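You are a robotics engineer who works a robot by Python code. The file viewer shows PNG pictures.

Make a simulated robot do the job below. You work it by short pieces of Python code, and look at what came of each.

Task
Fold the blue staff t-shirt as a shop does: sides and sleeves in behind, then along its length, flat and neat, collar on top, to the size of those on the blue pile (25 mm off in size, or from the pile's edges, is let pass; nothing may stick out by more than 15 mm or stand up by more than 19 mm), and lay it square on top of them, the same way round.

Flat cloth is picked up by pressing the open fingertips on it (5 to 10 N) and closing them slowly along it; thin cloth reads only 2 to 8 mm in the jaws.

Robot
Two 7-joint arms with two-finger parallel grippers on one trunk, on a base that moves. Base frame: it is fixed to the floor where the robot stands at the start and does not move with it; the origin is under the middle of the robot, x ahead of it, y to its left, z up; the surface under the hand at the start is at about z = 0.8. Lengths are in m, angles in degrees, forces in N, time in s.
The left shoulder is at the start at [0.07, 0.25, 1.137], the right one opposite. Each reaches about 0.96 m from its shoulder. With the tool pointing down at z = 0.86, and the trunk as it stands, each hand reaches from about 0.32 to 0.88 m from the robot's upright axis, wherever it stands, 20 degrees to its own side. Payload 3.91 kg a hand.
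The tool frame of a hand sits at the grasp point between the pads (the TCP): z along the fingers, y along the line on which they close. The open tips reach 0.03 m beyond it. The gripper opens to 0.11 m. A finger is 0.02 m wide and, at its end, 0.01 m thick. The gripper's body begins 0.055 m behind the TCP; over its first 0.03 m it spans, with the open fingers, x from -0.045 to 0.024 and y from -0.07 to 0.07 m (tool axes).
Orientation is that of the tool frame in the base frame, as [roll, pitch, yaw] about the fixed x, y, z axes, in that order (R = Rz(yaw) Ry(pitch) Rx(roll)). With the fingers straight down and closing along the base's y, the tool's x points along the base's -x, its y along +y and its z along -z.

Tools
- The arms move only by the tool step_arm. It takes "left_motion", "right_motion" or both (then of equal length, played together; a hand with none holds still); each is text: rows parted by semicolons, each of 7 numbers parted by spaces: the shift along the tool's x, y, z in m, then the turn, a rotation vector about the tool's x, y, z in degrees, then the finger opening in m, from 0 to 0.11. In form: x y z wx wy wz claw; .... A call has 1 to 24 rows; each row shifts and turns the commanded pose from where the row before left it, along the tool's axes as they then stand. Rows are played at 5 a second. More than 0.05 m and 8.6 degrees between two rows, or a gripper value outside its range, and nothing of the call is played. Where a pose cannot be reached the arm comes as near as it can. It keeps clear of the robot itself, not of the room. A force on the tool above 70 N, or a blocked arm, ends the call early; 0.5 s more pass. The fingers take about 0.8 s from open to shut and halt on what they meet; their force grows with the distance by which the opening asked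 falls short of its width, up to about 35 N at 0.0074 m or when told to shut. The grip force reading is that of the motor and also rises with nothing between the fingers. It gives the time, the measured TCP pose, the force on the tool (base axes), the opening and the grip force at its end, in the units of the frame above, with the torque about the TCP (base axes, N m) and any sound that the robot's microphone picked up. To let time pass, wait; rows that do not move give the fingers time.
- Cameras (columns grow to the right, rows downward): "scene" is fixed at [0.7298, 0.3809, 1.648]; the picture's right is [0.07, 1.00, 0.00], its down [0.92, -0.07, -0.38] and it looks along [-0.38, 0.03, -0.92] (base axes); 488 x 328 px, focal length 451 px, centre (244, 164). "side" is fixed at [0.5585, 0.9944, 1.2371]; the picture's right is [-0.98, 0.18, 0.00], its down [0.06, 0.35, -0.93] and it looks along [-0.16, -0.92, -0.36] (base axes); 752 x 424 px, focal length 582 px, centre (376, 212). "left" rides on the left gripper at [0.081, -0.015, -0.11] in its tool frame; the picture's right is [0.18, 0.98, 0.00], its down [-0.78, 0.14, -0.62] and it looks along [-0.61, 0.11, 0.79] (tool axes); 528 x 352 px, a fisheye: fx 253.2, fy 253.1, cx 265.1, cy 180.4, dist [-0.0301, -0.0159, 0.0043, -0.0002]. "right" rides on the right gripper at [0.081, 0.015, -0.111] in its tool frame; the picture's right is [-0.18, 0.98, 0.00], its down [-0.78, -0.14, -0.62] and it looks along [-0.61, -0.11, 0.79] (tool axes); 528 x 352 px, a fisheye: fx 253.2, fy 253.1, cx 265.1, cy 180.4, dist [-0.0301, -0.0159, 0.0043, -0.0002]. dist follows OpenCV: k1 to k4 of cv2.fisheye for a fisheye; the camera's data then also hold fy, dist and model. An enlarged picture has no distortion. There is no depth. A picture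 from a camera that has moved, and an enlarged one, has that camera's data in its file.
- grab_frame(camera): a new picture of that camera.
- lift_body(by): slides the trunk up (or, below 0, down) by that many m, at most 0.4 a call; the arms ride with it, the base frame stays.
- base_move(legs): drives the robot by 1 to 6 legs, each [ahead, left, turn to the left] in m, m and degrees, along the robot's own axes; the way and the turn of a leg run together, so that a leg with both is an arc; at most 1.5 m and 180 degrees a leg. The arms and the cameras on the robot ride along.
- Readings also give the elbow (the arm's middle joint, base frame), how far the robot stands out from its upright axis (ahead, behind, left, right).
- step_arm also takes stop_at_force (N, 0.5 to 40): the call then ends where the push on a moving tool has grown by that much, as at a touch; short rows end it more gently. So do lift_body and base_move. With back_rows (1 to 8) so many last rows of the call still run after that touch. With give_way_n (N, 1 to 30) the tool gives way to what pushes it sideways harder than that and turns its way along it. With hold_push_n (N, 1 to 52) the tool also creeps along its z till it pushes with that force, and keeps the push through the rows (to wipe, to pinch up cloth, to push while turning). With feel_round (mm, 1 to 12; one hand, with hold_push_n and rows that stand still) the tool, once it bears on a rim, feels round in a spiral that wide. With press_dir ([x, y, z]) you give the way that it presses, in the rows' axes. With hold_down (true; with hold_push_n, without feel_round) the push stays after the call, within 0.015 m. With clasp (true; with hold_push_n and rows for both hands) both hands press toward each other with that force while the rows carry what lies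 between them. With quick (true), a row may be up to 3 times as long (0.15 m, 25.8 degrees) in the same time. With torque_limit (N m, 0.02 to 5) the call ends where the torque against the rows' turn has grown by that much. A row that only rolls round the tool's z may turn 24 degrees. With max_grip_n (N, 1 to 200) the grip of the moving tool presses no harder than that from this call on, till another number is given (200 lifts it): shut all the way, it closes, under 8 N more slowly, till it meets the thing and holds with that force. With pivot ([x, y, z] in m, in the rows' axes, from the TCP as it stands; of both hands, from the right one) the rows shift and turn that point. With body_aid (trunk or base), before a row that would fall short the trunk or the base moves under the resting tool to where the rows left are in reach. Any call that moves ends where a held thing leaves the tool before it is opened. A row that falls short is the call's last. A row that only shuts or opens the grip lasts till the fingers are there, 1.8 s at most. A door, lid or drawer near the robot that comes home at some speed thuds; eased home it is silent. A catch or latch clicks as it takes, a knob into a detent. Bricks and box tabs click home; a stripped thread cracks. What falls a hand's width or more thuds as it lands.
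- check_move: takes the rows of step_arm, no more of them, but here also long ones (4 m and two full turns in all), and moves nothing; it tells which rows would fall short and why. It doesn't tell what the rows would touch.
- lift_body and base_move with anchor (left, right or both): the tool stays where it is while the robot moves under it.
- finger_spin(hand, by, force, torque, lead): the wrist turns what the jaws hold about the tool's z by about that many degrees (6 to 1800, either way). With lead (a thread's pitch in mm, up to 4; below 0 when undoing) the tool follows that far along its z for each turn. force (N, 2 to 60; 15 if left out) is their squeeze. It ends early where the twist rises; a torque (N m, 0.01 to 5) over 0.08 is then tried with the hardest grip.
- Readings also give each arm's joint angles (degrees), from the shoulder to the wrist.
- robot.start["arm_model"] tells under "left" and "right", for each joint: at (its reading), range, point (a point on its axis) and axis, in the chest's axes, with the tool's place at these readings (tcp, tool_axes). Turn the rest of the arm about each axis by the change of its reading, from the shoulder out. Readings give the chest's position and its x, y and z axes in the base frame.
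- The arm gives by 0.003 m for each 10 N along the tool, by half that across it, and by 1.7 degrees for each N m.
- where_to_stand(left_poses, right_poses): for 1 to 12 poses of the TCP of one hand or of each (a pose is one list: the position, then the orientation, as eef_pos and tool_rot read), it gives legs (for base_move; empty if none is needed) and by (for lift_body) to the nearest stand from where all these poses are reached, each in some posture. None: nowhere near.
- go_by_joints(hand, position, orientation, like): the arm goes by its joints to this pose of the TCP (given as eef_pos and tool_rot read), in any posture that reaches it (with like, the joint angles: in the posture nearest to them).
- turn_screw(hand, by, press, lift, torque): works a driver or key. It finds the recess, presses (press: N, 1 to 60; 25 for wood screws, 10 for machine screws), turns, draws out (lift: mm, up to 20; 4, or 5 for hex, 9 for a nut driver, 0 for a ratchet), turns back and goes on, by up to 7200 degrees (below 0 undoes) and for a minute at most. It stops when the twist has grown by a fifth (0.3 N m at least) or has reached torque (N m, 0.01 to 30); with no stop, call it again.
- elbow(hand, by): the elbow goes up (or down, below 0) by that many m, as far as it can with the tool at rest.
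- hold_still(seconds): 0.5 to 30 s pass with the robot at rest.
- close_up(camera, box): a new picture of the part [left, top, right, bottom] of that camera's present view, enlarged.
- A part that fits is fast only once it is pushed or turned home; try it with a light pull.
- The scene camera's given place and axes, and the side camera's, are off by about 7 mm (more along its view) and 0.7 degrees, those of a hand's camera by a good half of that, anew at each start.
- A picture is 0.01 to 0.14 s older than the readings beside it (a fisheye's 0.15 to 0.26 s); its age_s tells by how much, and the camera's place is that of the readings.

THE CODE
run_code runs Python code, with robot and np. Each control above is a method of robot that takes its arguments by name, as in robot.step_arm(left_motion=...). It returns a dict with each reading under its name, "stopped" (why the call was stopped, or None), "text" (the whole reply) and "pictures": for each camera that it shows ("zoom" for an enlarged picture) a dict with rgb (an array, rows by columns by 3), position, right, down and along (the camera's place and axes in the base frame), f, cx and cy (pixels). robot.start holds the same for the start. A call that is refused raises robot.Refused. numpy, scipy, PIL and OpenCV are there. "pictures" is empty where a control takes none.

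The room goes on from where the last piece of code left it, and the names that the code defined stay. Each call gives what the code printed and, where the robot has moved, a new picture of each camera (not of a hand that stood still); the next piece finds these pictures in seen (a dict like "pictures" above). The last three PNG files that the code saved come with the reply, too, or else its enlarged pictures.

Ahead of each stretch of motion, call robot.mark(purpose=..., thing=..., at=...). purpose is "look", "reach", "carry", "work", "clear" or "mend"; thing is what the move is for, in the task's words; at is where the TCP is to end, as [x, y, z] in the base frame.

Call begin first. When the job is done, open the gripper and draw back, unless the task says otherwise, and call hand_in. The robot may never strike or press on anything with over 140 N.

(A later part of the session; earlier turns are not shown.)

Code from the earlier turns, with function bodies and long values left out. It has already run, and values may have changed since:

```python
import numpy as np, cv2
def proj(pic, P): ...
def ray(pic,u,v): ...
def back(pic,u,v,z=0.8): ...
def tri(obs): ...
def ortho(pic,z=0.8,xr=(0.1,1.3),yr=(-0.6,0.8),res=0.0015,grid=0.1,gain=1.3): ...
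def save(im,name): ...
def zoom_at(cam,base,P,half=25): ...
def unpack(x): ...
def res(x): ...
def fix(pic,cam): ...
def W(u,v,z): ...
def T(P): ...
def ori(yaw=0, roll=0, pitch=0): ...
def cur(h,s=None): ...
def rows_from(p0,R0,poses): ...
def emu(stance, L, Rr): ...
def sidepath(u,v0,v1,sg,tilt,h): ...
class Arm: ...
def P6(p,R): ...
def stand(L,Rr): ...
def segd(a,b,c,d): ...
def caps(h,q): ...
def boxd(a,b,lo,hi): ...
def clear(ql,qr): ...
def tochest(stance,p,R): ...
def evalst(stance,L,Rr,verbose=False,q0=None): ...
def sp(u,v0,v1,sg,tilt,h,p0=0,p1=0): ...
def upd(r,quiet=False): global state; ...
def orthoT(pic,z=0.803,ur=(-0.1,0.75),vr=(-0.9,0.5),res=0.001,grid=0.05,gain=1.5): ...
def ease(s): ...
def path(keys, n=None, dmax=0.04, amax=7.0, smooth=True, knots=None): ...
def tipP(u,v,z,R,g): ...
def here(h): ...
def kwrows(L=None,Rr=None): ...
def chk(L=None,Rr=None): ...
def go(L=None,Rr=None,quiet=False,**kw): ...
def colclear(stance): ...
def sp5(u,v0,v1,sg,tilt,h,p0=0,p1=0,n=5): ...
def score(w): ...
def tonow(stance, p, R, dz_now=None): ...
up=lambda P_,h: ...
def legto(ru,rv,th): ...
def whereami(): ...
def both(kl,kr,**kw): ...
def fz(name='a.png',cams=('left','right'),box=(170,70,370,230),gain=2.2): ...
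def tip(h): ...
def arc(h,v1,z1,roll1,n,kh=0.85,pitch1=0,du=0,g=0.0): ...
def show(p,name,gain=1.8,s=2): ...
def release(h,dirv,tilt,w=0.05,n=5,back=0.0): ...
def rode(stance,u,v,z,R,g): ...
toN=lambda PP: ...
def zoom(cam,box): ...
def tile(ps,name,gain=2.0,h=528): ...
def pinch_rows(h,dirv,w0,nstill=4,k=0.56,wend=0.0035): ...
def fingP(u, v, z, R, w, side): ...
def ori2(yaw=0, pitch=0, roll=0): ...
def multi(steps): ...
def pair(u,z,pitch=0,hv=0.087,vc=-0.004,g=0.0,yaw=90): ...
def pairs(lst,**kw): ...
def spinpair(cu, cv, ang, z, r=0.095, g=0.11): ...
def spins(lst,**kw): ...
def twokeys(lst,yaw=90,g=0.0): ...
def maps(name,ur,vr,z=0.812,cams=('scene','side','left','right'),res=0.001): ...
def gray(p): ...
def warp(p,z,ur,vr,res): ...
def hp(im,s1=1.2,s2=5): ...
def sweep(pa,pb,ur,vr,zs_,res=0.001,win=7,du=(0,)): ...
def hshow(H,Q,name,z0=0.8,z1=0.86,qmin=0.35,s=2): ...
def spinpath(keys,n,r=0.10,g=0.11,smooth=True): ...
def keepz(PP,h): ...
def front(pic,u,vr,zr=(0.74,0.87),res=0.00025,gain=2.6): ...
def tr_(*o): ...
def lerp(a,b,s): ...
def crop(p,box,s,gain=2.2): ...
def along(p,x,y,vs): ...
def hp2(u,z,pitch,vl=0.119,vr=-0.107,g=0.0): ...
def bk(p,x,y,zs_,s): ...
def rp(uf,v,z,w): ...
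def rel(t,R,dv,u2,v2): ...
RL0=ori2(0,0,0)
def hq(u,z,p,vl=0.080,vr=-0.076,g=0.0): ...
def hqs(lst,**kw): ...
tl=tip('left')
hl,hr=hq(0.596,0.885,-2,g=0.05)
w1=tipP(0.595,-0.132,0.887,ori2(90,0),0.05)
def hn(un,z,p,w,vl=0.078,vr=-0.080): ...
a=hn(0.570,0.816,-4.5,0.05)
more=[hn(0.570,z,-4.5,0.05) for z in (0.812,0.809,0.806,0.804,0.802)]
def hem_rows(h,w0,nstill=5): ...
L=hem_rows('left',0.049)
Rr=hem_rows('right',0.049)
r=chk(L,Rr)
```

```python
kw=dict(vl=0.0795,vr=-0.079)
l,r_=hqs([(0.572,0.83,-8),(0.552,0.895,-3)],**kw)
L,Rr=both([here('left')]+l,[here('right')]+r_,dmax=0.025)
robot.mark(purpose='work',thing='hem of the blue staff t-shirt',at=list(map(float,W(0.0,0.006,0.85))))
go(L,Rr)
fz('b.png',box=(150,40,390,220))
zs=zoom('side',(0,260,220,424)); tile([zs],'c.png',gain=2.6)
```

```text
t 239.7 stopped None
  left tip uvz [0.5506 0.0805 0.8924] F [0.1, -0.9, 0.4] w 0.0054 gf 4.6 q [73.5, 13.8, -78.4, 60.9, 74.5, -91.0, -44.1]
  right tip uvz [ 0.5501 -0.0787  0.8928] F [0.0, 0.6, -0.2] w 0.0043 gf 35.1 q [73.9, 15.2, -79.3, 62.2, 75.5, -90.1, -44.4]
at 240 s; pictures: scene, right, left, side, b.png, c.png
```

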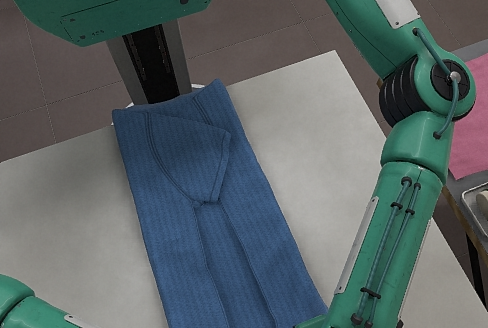

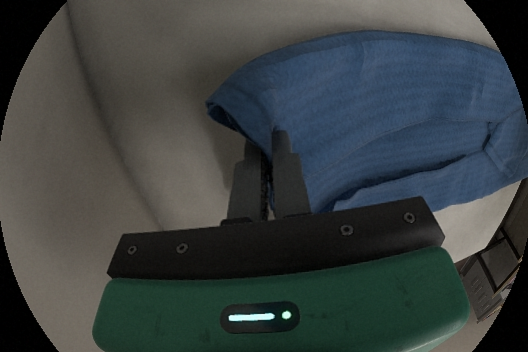

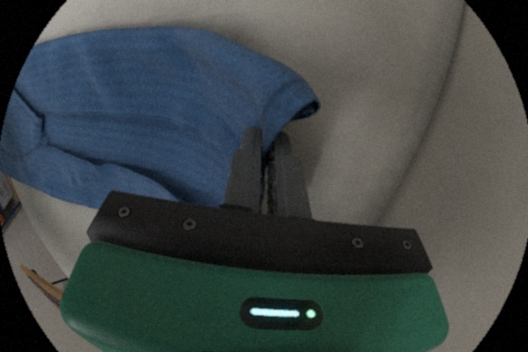

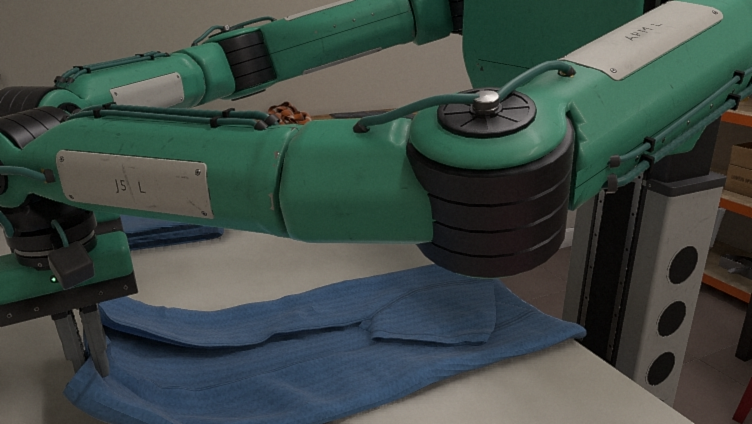

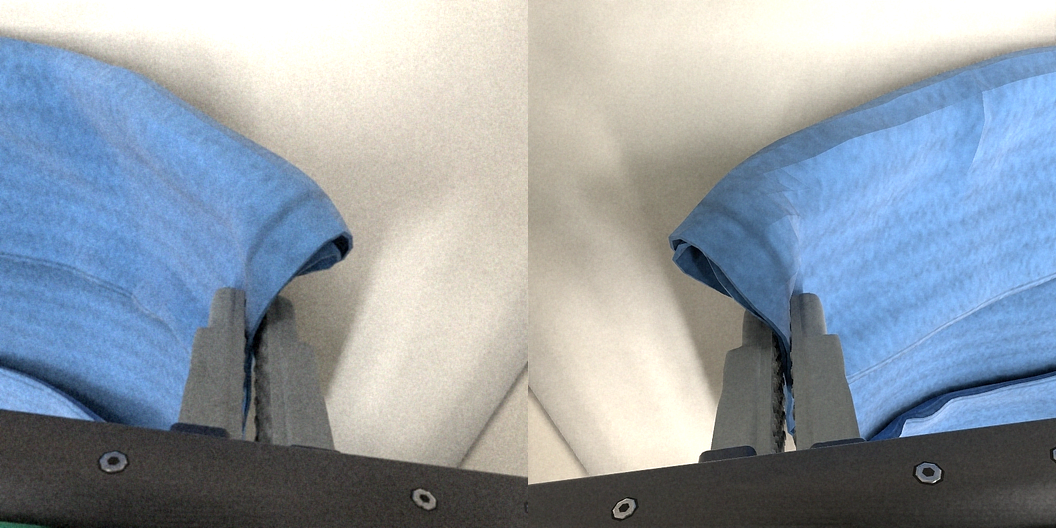

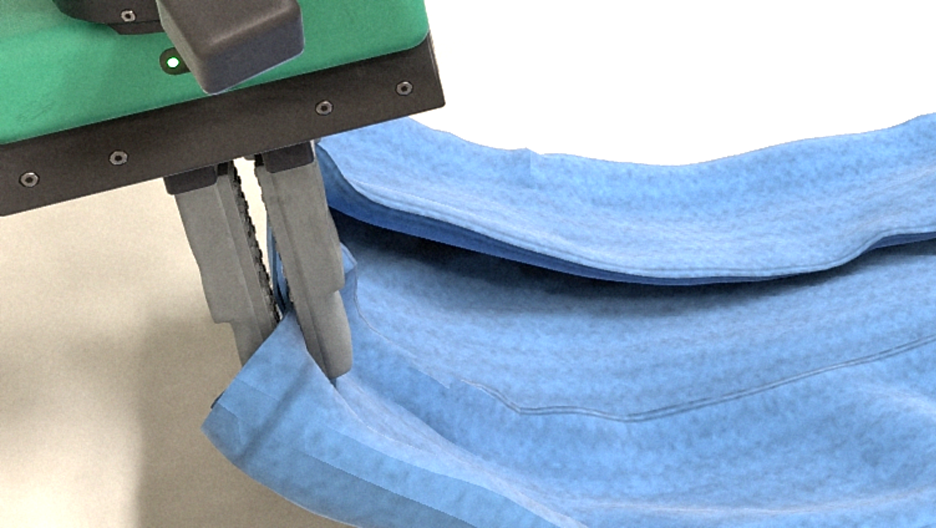

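```python
zl=zoom('left',(235,85,335,195)); zr=zoom('right',(195,85,295,195))
tile([zl,zr],'b.png',gain=3.2,h=800)
sc=fix(robot.grab_frame(camera='scene')['pictures']['scene'],'scene')
zc=fix(zoom('scene',(95,65,245,140)),'scene')
save(orthoT(zc,z=0.803,ur=(-0.1,0.06),vr=(-0.16,0.17),res=0.0003,grid=0.02,gain=2.0),'c.png')
```

```text
at 240 s; pictures: b.png, c.png
```

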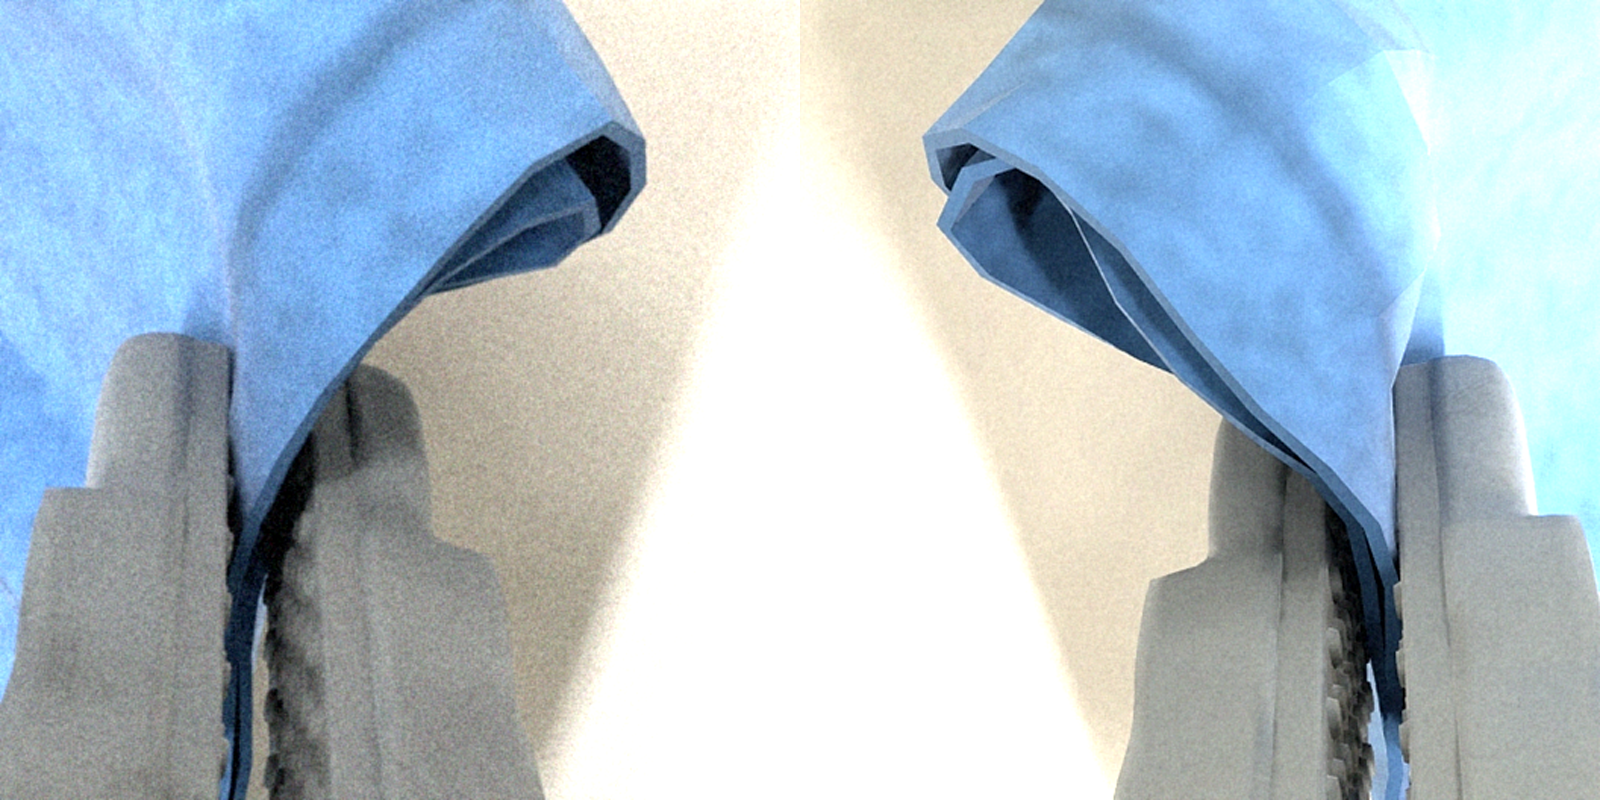

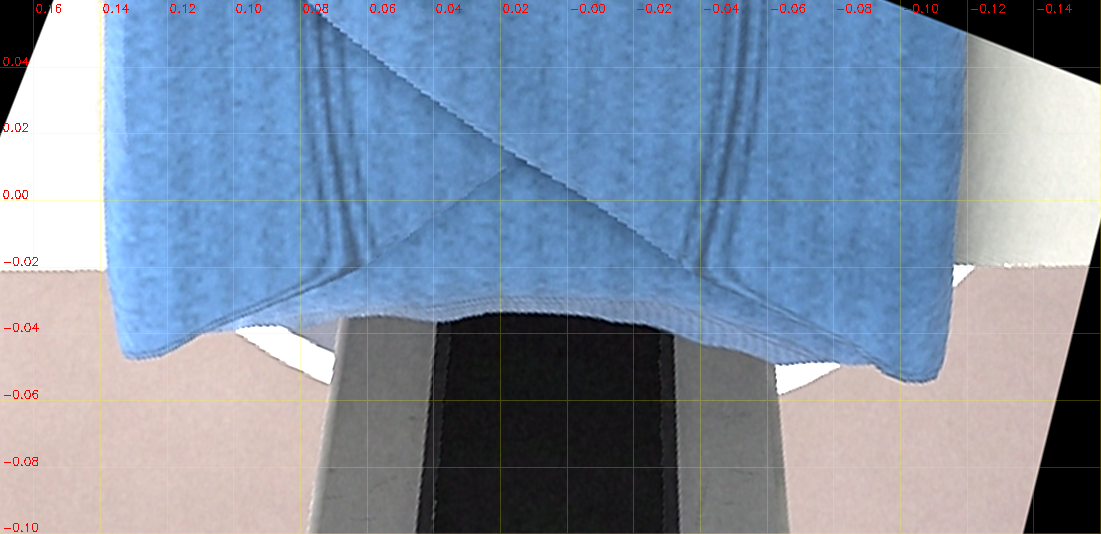

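```python
def hc(u,z,p,vc,sep=0.1575,g=0.0): return hq(u,z,p,vl=vc+sep/2,vr=vc-sep/2,g=g)
ks=[hc(0.478,0.965,4,0.002),hc(0.385,1.055,15,0.003),hc(0.275,1.098,28,0.004)]
L,Rr=both([here('left')]+[k[0] for k in ks],[here('right')]+[k[1] for k in ks],dmax=0.03)
r=chk(L,Rr)
if 'every row' in r['text']:
    robot.mark(purpose='work',thing='hem of the blue staff t-shirt',at=list(map(float,W(0.0,0.006,0.85))))
    go(L,Rr)
    print(legto(-0.57,0.0075,-0.2))
    G={c:robot.grab_frame(camera=c)['pictures'][c] for c in('scene','side','left','right')}
    tile([G['scene'],G['side']],'a.png'); tile([G['left'],G['right']],'b.png')
```

```text
every row is in reach
t 243.6 stopped None
  left tip uvz [0.2746 0.0831 1.0976] F [0.1, -0.9, 0.0] w 0.0054 gf 5.4 q [95.7, 30.6, -84.2, 137.9, 72.5, -100.0, 14.9]
  right tip uvz [ 0.275  -0.0746  1.0969] F [-0.4, 1.4, -0.7] w 0.0043 gf 35.4 q [95.0, 30.7, -83.7, 137.9, 72.3, -100.8, 14.3]
[-0.41057832843310776, -0.001447773002553973, 0.0]
at 244 s; pictures: scene, right, left, side, a.png, b.png
```

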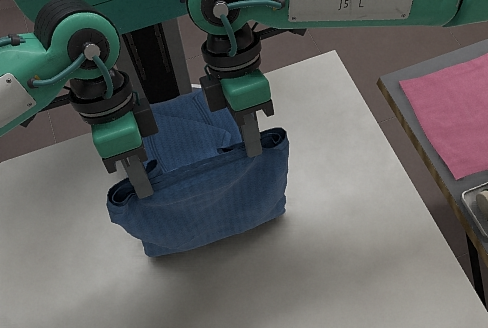

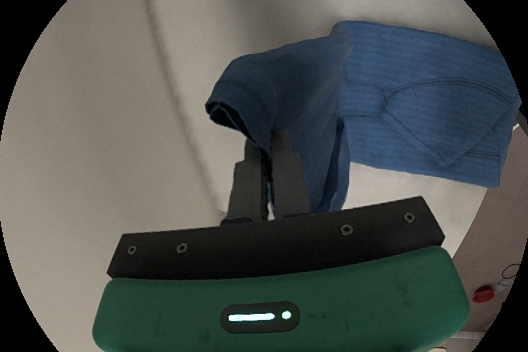

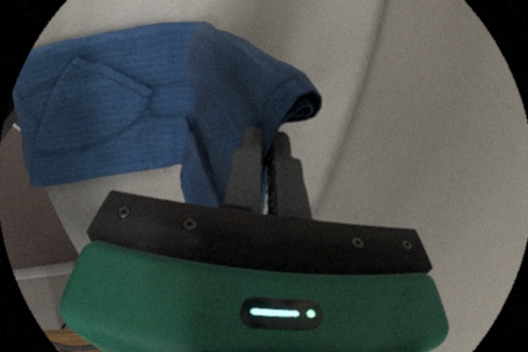

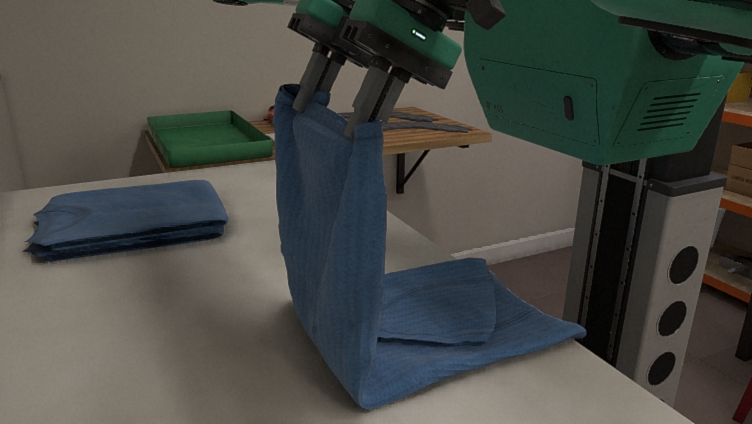

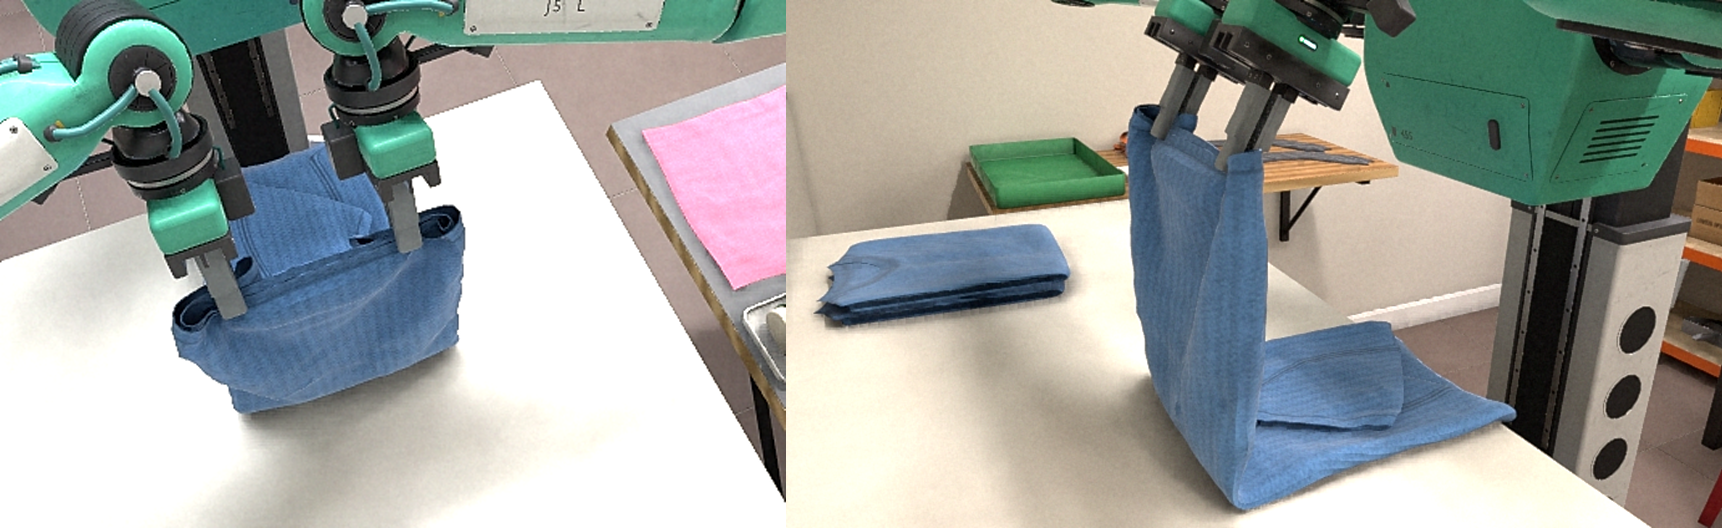

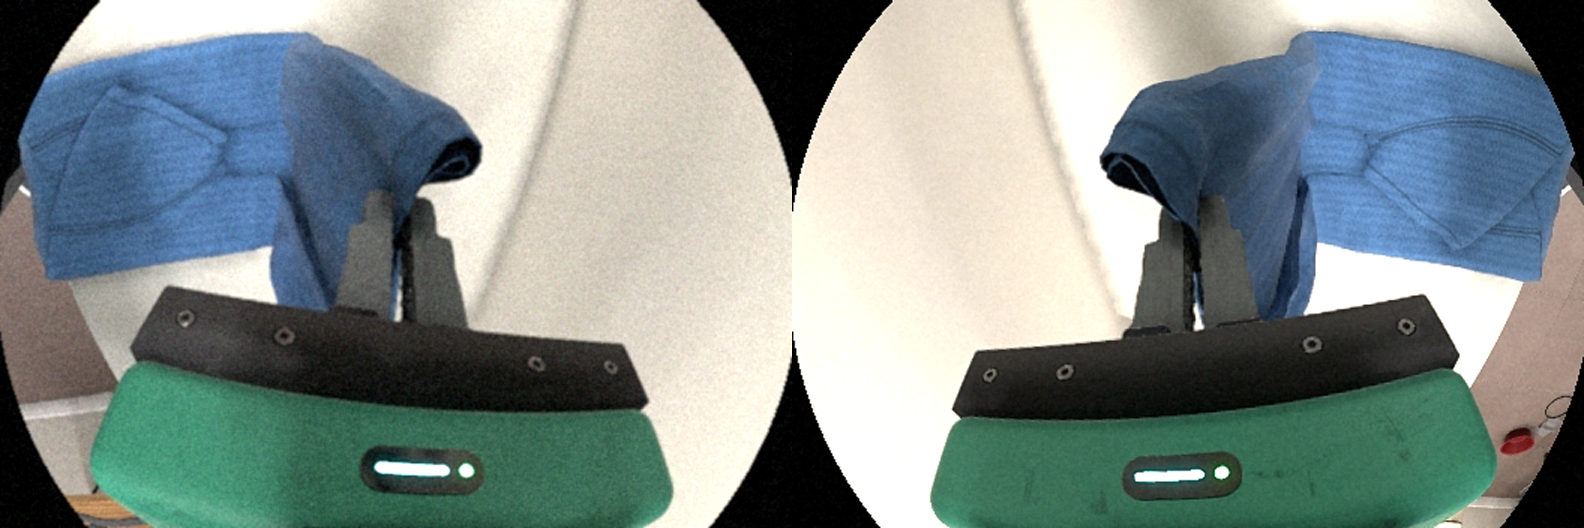

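```python
robot.mark(purpose='work',thing='hem of the blue staff t-shirt',at=list(map(float,W(0.0,0.006,0.85))))
upd(robot.base_move(legs=[legto(-0.57,0.0075,-0.2)],anchor='both'))
print(whereami())
zc=zoom('scene',(95,110,305,260)); zs=zoom('side',(250,60,420,180))
tile([zc,zs],'a.png',gain=2.8,h=560)
```

```text
t 252.6 stopped None
  left tip uvz [0.2685 0.083  1.0974] F [-0.4, -0.4, -0.5] w 0.0054 gf 5.5 q [92.5, 13.9, -85.1, 59.1, 68.9, -75.9, -43.2]
  right tip uvz [ 0.2693 -0.074   1.0969] F [-0.4, 0.4, -0.7] w 0.0043 gf 35.6 q [92.4, 13.5, -84.8, 58.4, 68.7, -76.2, -43.7]
(array([-0.578 ,  0.0075]), np.float64(-0.2), 0.101)
at 253 s; pictures: scene, right, left, side, a.png
```

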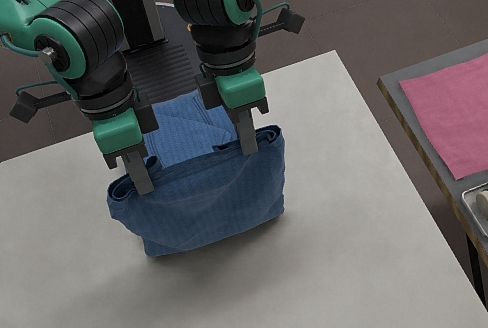

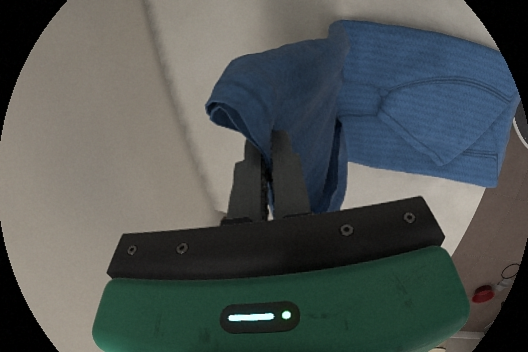

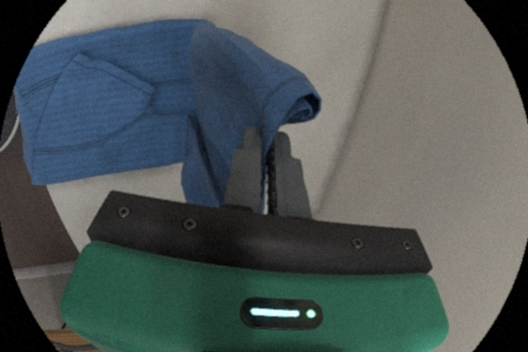

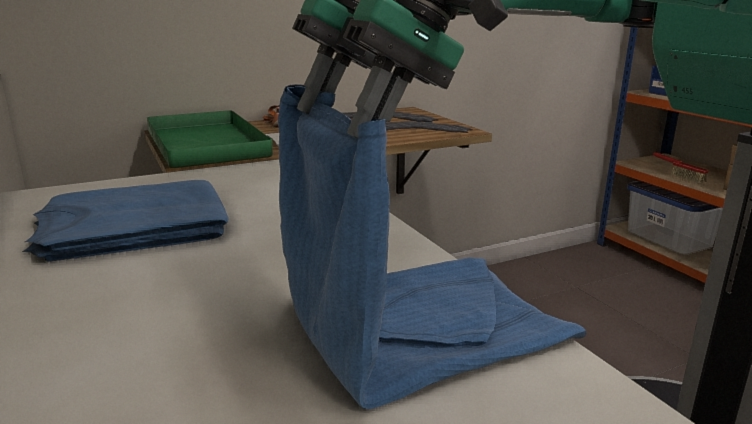

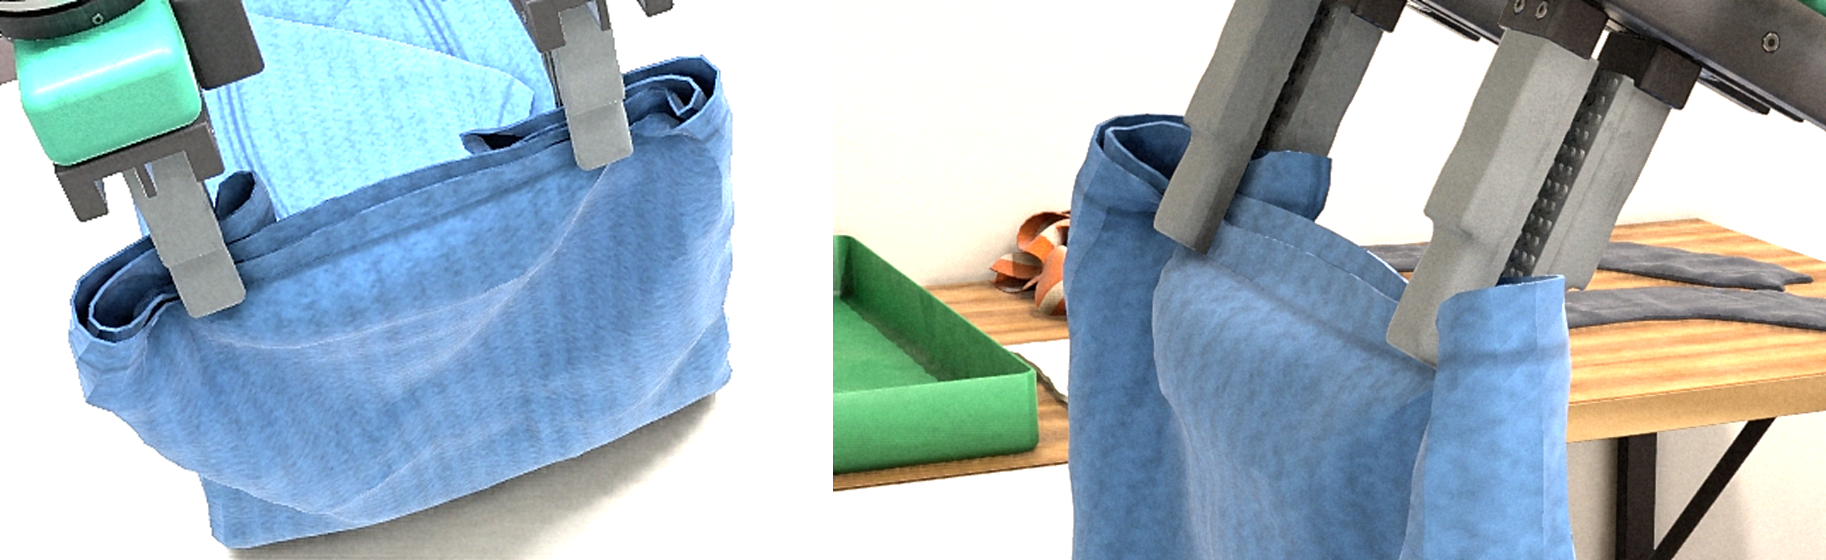

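```python
def hd(u,z,p,vc,du=0.0,sep=0.1575,g=0.0):
    return tipP(u+du,vc+sep/2,z,ori2(-90,p),g),tipP(u-du,vc-sep/2,z,ori2(90,p),g)
ks=[hd(0.136,1.05,28,0.0055,0.0005),hd(0.037,0.949,20,0.0065,0.001),hd(0.002,0.865,8,0.007,0.002),hd(-0.005,0.828,2,0.007,0.002)]
L,Rr=both([here('left')]+[k[0] for k in ks],[here('right')]+[k[1] for k in ks],dmax=0.026)
print(len(L)); r=chk(L,Rr)
if 'every row' in r['text']:
    robot.mark(purpose='work',thing='hem of the blue staff t-shirt',at=list(map(float,(L[-1][0]+Rr[-1][0])/2)))
    go(L,Rr)
    G=maps('m.png',(-0.1,0.33),(-0.18,0.2),z=0.82,cams=('scene','left','right'),res=0.0007)
    zs=zoom('side',(290,220,620,424)); tile([zs],'a.png',gain=2.8,h=640)
```

```text
21
every row is in reach
t 257.9 stopped None
  left tip uvz [-0.0035  0.086   0.8276] F [-0.7, -0.5, 0.8] w 0.0054 gf 5.0 q [71.8, 27.2, -93.7, 94.4, 70.8, -78.7, -20.3]
  right tip uvz [-0.0077 -0.0716  0.8281] F [-0.1, 0.7, 0.6] w 0.0043 gf 34.8 q [71.3, 26.7, -93.1, 94.8, 70.1, -79.3, -19.4]
at 258 s; pictures: scene, right, left, side, m.png, a.png
```

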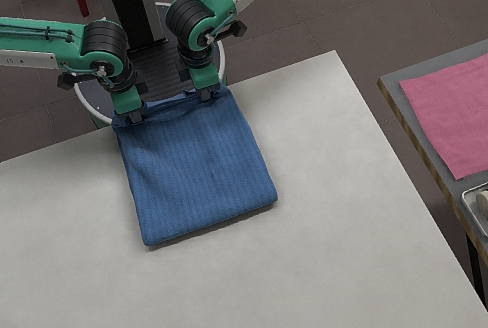

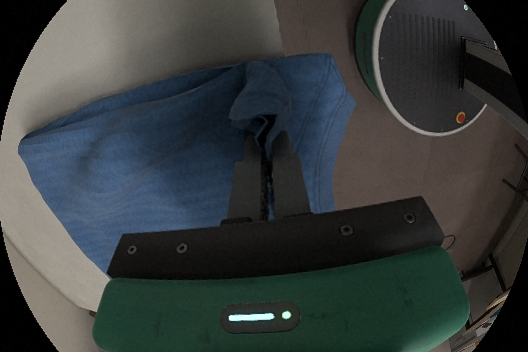

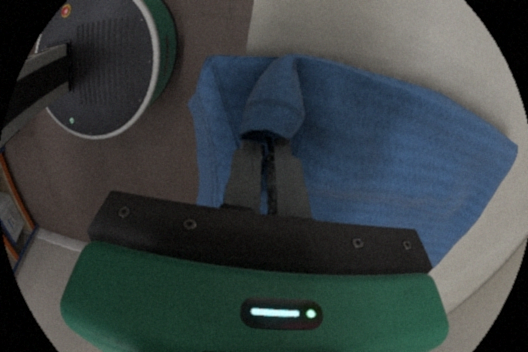

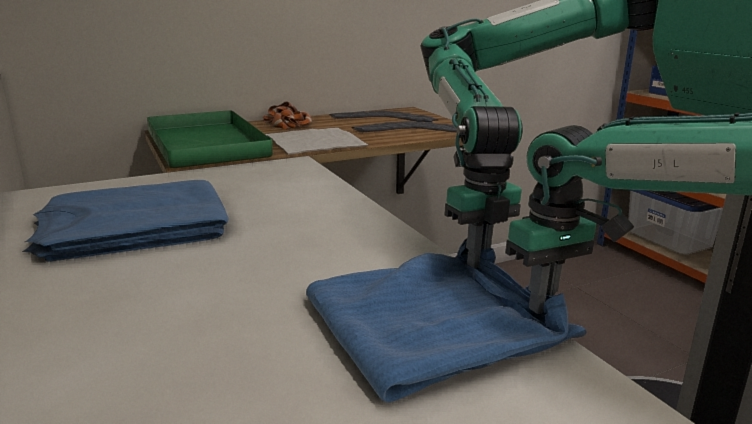

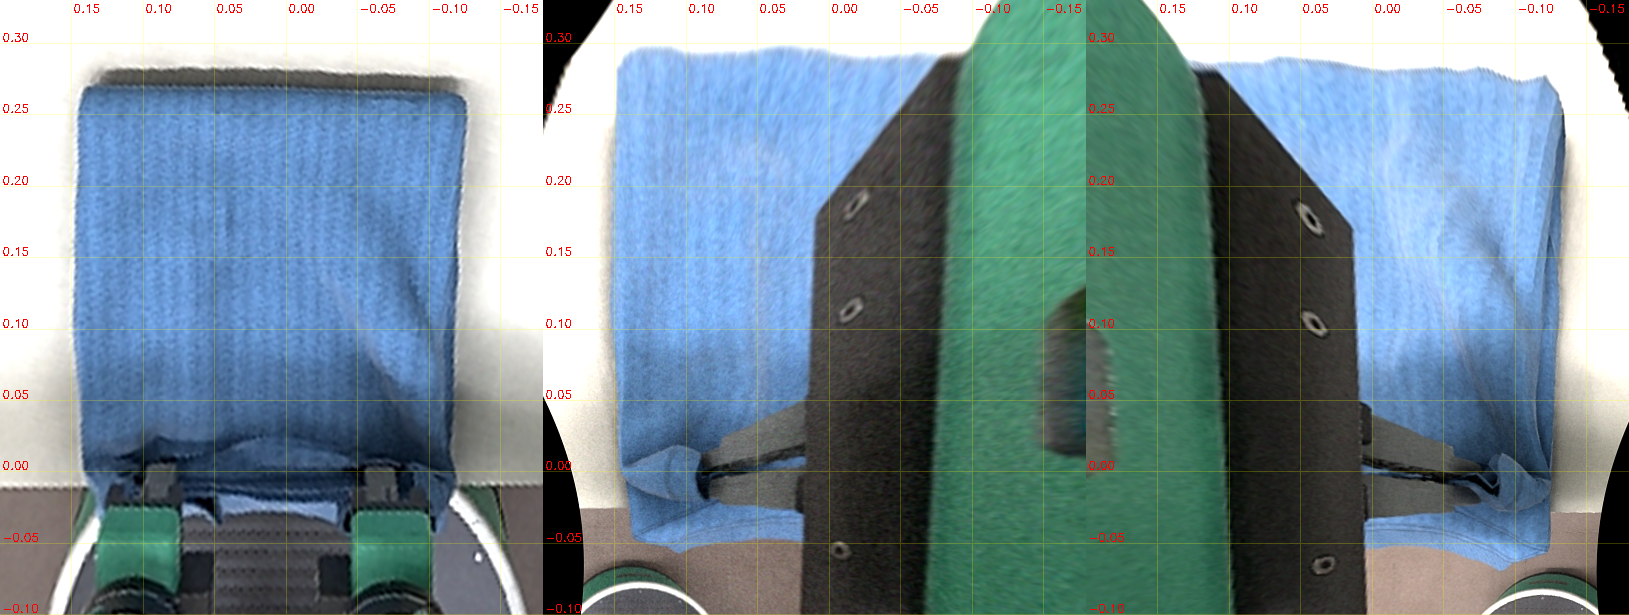

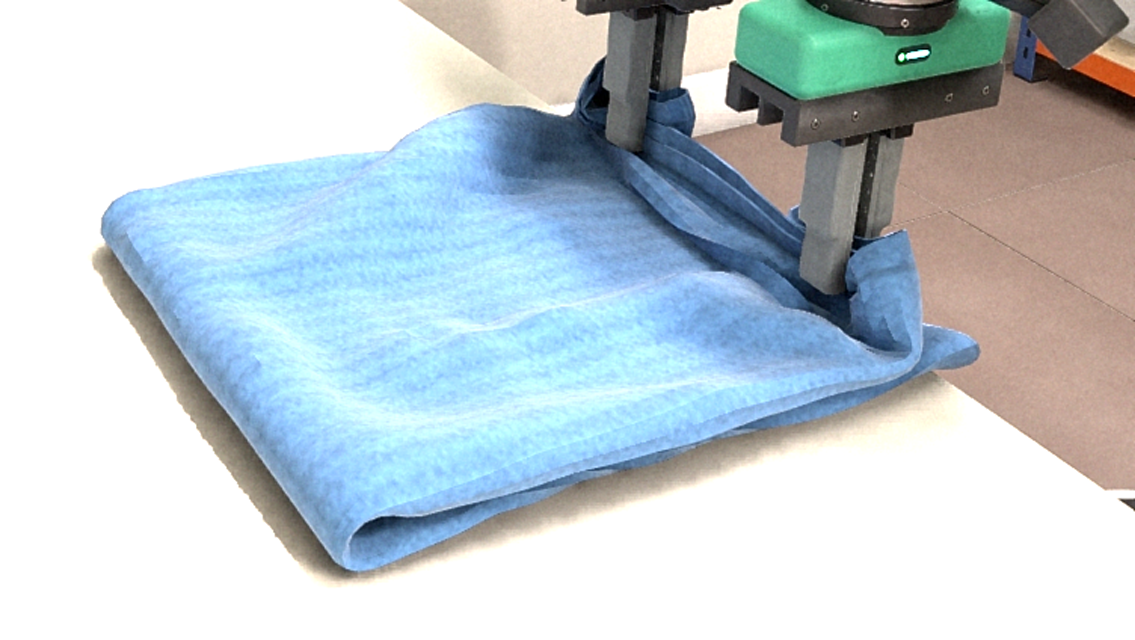

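```python
tl=tip('left'); tr=tip('right')
def rel2(t,yaw,v2):
    R=ori2(yaw,2)
    o=[tipP(t[0]-0.004,t[1],0.828,R,0.013),tipP(t[0]-0.011,t[1],0.828,R,0.027),tipP(t[0]-0.019,t[1],0.828,R,0.04),tipP(t[0]-0.026,t[1],0.830,R,0.04)]
    return o+path([o[-1],tipP(t[0]-0.034,t[1],0.85,R,0.04),tipP(t[0]-0.015,t[1],0.892,ori2(yaw,3),0.03),tipP(0.09,v2,0.90,ori2(yaw,6),0.01),tipP(0.17,v2,0.885,ori2(yaw,8),0.0)],n=12)
L=rel2(tl,-90,0.088); Rr=rel2(tr,90,-0.076)
r=chk(L,Rr)
if 'every row' in r['text']:
    robot.mark(purpose='reach',thing='blue staff t-shirt',at=list(map(float,(L[-1][0]+Rr[-1][0])/2)))
    go(L,Rr)
    G=maps('m.png',(-0.1,0.33),(-0.18,0.2),z=0.82,cams=('scene','left','right'),res=0.0007)
    zs=zoom('side',(290,220,620,424)); tile([zs],'a.png',gain=2.8,h=640)
```

```text
every row is in reach
t 261.7 stopped None
  left tip uvz [0.1705 0.0879 0.8848] F [-0.4, -0.5, -0.1] w 0.0 gf 27.5 q [78.1, 16.1, -89.3, 63.5, 74.6, -77.3, -41.1]
  right tip uvz [ 0.1708 -0.0758  0.8841] F [-0.1, 0.1, -0.1] w 0.0 gf 27.3 q [78.3, 15.6, -89.8, 63.1, 74.9, -76.9, -41.3]
at 262 s; pictures: scene, right, left, side, m.png, a.png
```

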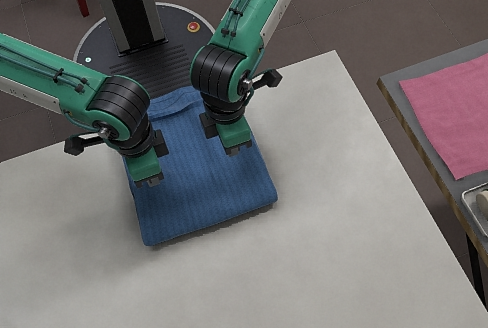

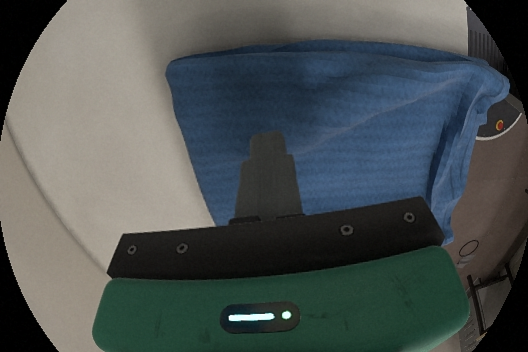

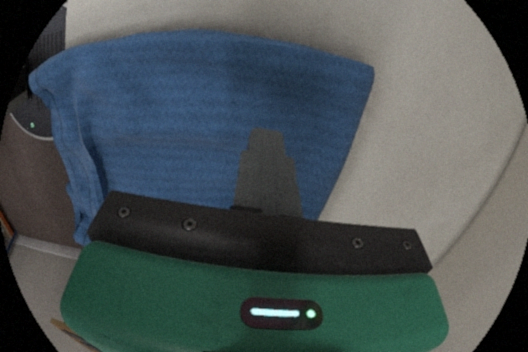

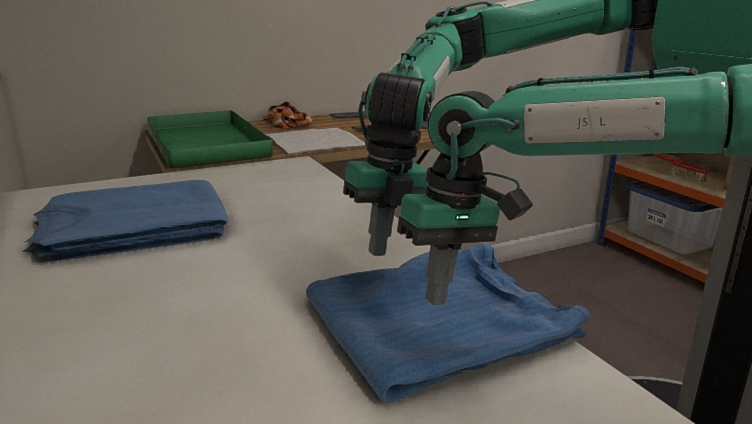

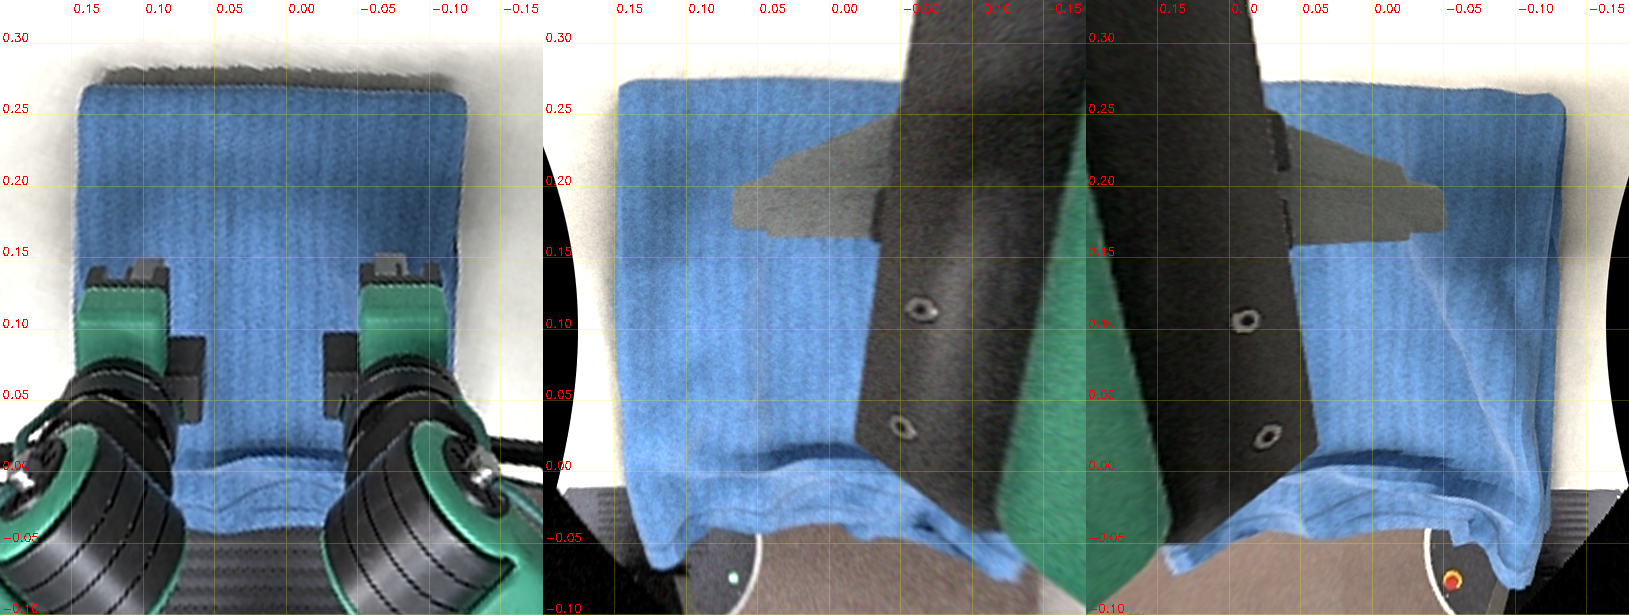

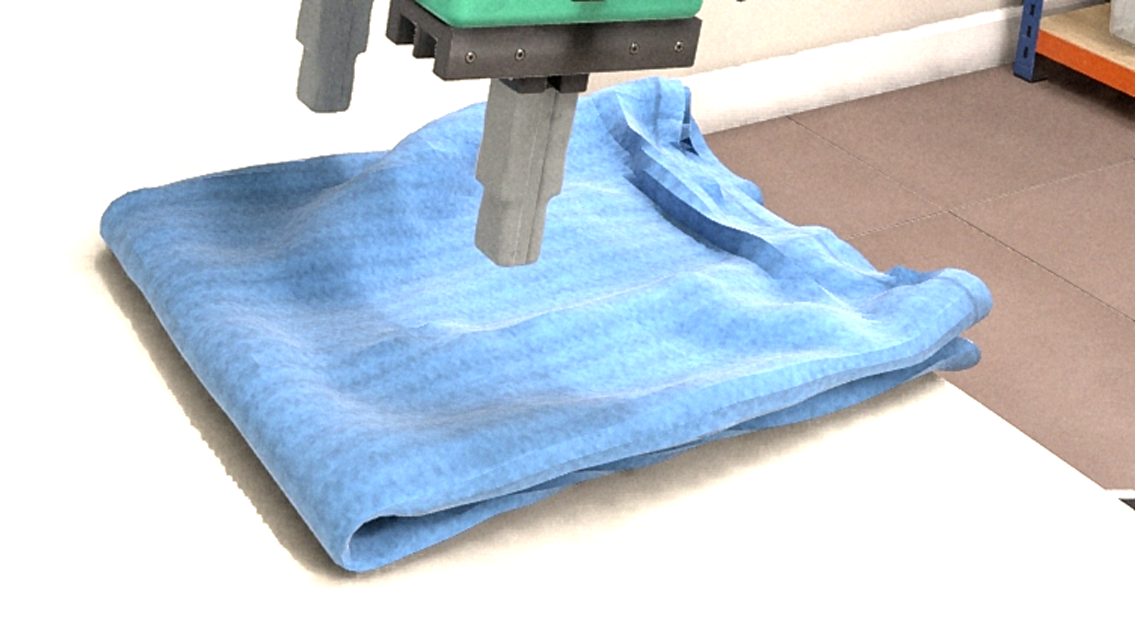

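```python
H,Q,d,m=sweep(G['left'],G['right'],(-0.09,0.30),(-0.15,0.17),np.arange(0.796,0.87,0.002),win=5,du=(-0.004,-0.002,0,0.002,0.004))
print(d,m); hshow(H,Q,'h.png',s=2)
zl=zoom('left',(10,20,230,260)); zr=zoom('right',(300,20,520,260))
tile([zl,zr],'b.png',gain=2.6,h=800)
zs=zoom('side',(420,230,600,350)); tile([zs],'a.png',gain=2.8,h=640)
```

```text
-0.004 0.5652101
at 262 s; pictures: h.png, b.png, a.png
```

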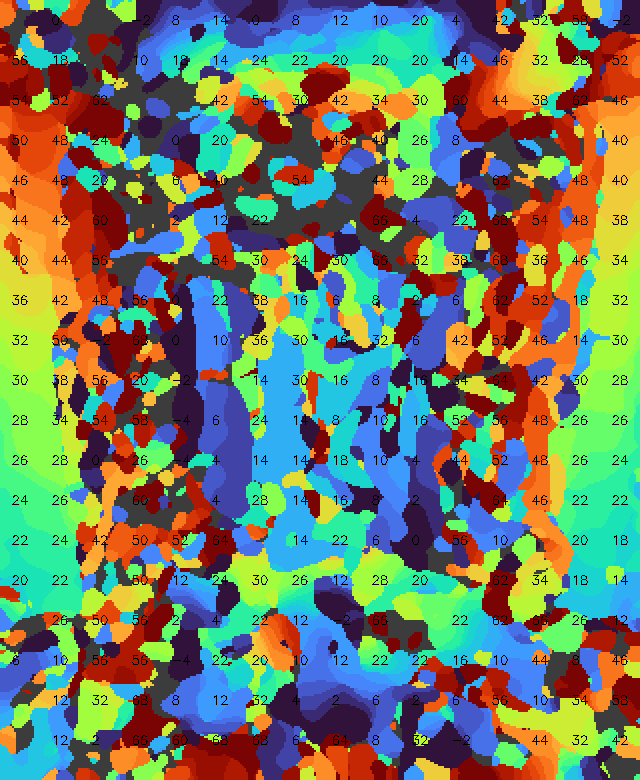

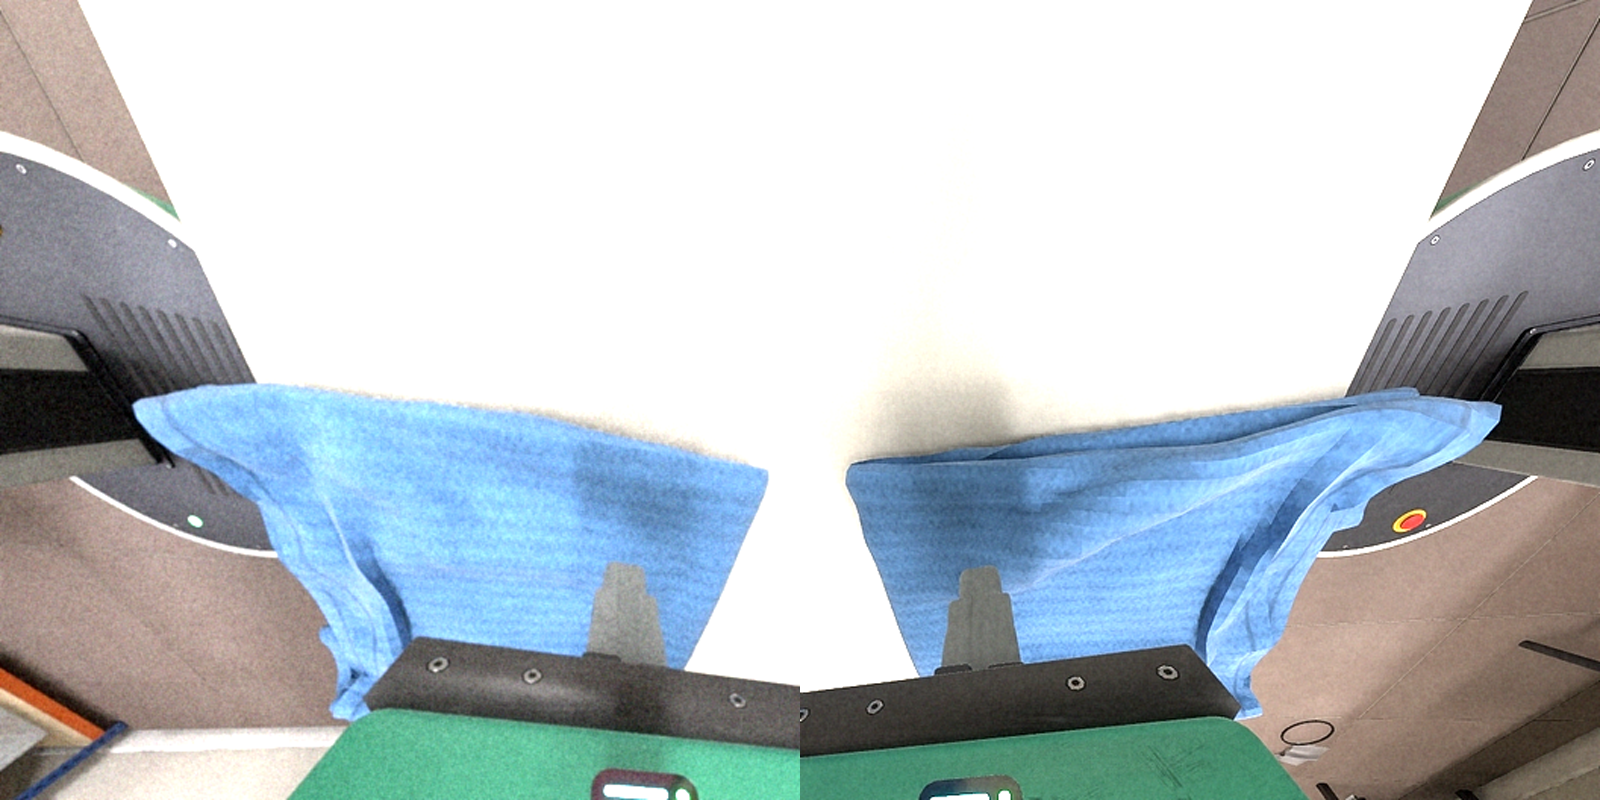

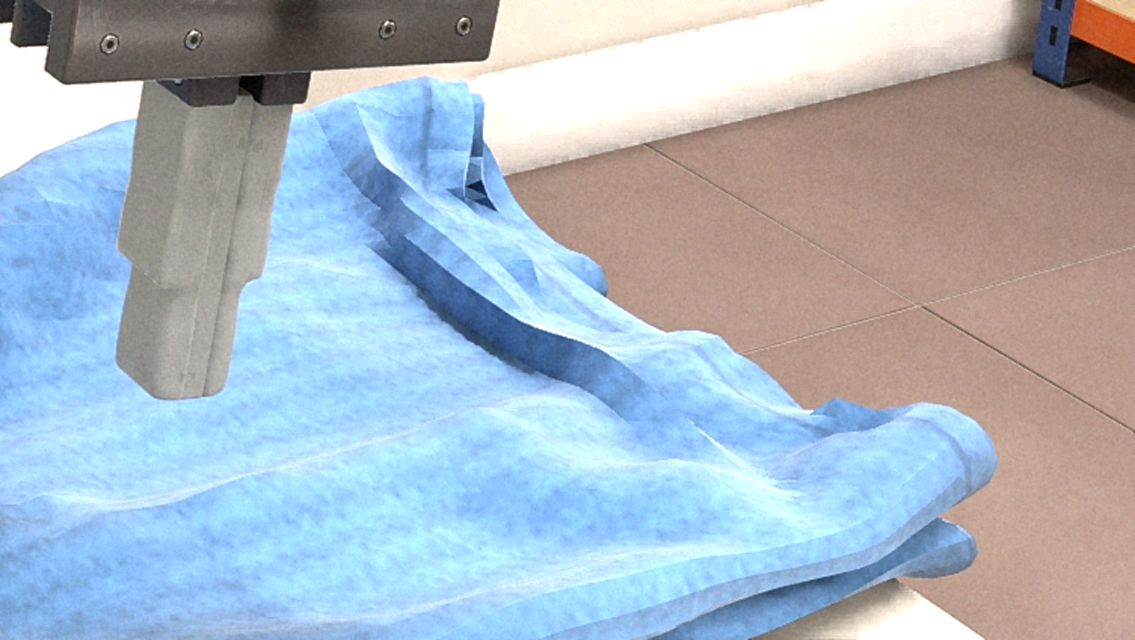

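```python
def stroke(h,pts,n1,n2):
    yaw=-90 if h=='left' else 90
    K=[tipP(u,v,z,ori2(yaw,p),0.0) for u,v,z,p in pts]
    return path([here(h),K[0],K[1]],n=n1)+path(K[1:],n=n2)
L=stroke('left',[(0.168,0.092,0.845,5),(0.155,0.092,0.8235,3),(0.06,0.082,0.8215,2),(0.0,0.082,0.8195,2),(-0.062,0.095,0.8175,2),(-0.095,0.10,0.835,8)],5,17)
Rr=stroke('right',[(0.168,-0.055,0.845,5),(0.155,-0.046,0.8235,3),(0.06,-0.060,0.8215,2),(0.0,-0.072,0.8195,2),(-0.062,-0.088,0.8175,2),(-0.095,-0.092,0.835,8)],5,17)
r=chk(L,Rr)
if 'every row' in r['text']:
    robot.mark(purpose='work',thing='blue staff t-shirt',at=list(map(float,(L[-1][0]+Rr[-1][0])/2)))
    go(L,Rr)
    G=maps('m.png',(-0.1,0.33),(-0.18,0.2),z=0.815,cams=('scene','left','right'),res=0.0007)
    zs=zoom('side',(290,220,620,424)); tile([zs],'a.png',gain=2.8,h=640)
```

```text
every row is in reach
t 266.5 stopped None
  left tip uvz [-0.0951  0.0994  0.8346] F [-0.5, -0.1, -0.1] w 0.0 gf 27.8 q [70.3, 33.7, -97.1, 115.2, 58.8, -80.5, -4.4]
  right tip uvz [-0.0954 -0.0918  0.8351] F [-0.1, 0.4, -0.2] w 0.0 gf 27.5 q [70.4, 33.8, -97.1, 115.2, 58.9, -80.4, -4.4]
at 266 s; pictures: scene, right, left, side, m.png, a.png
```

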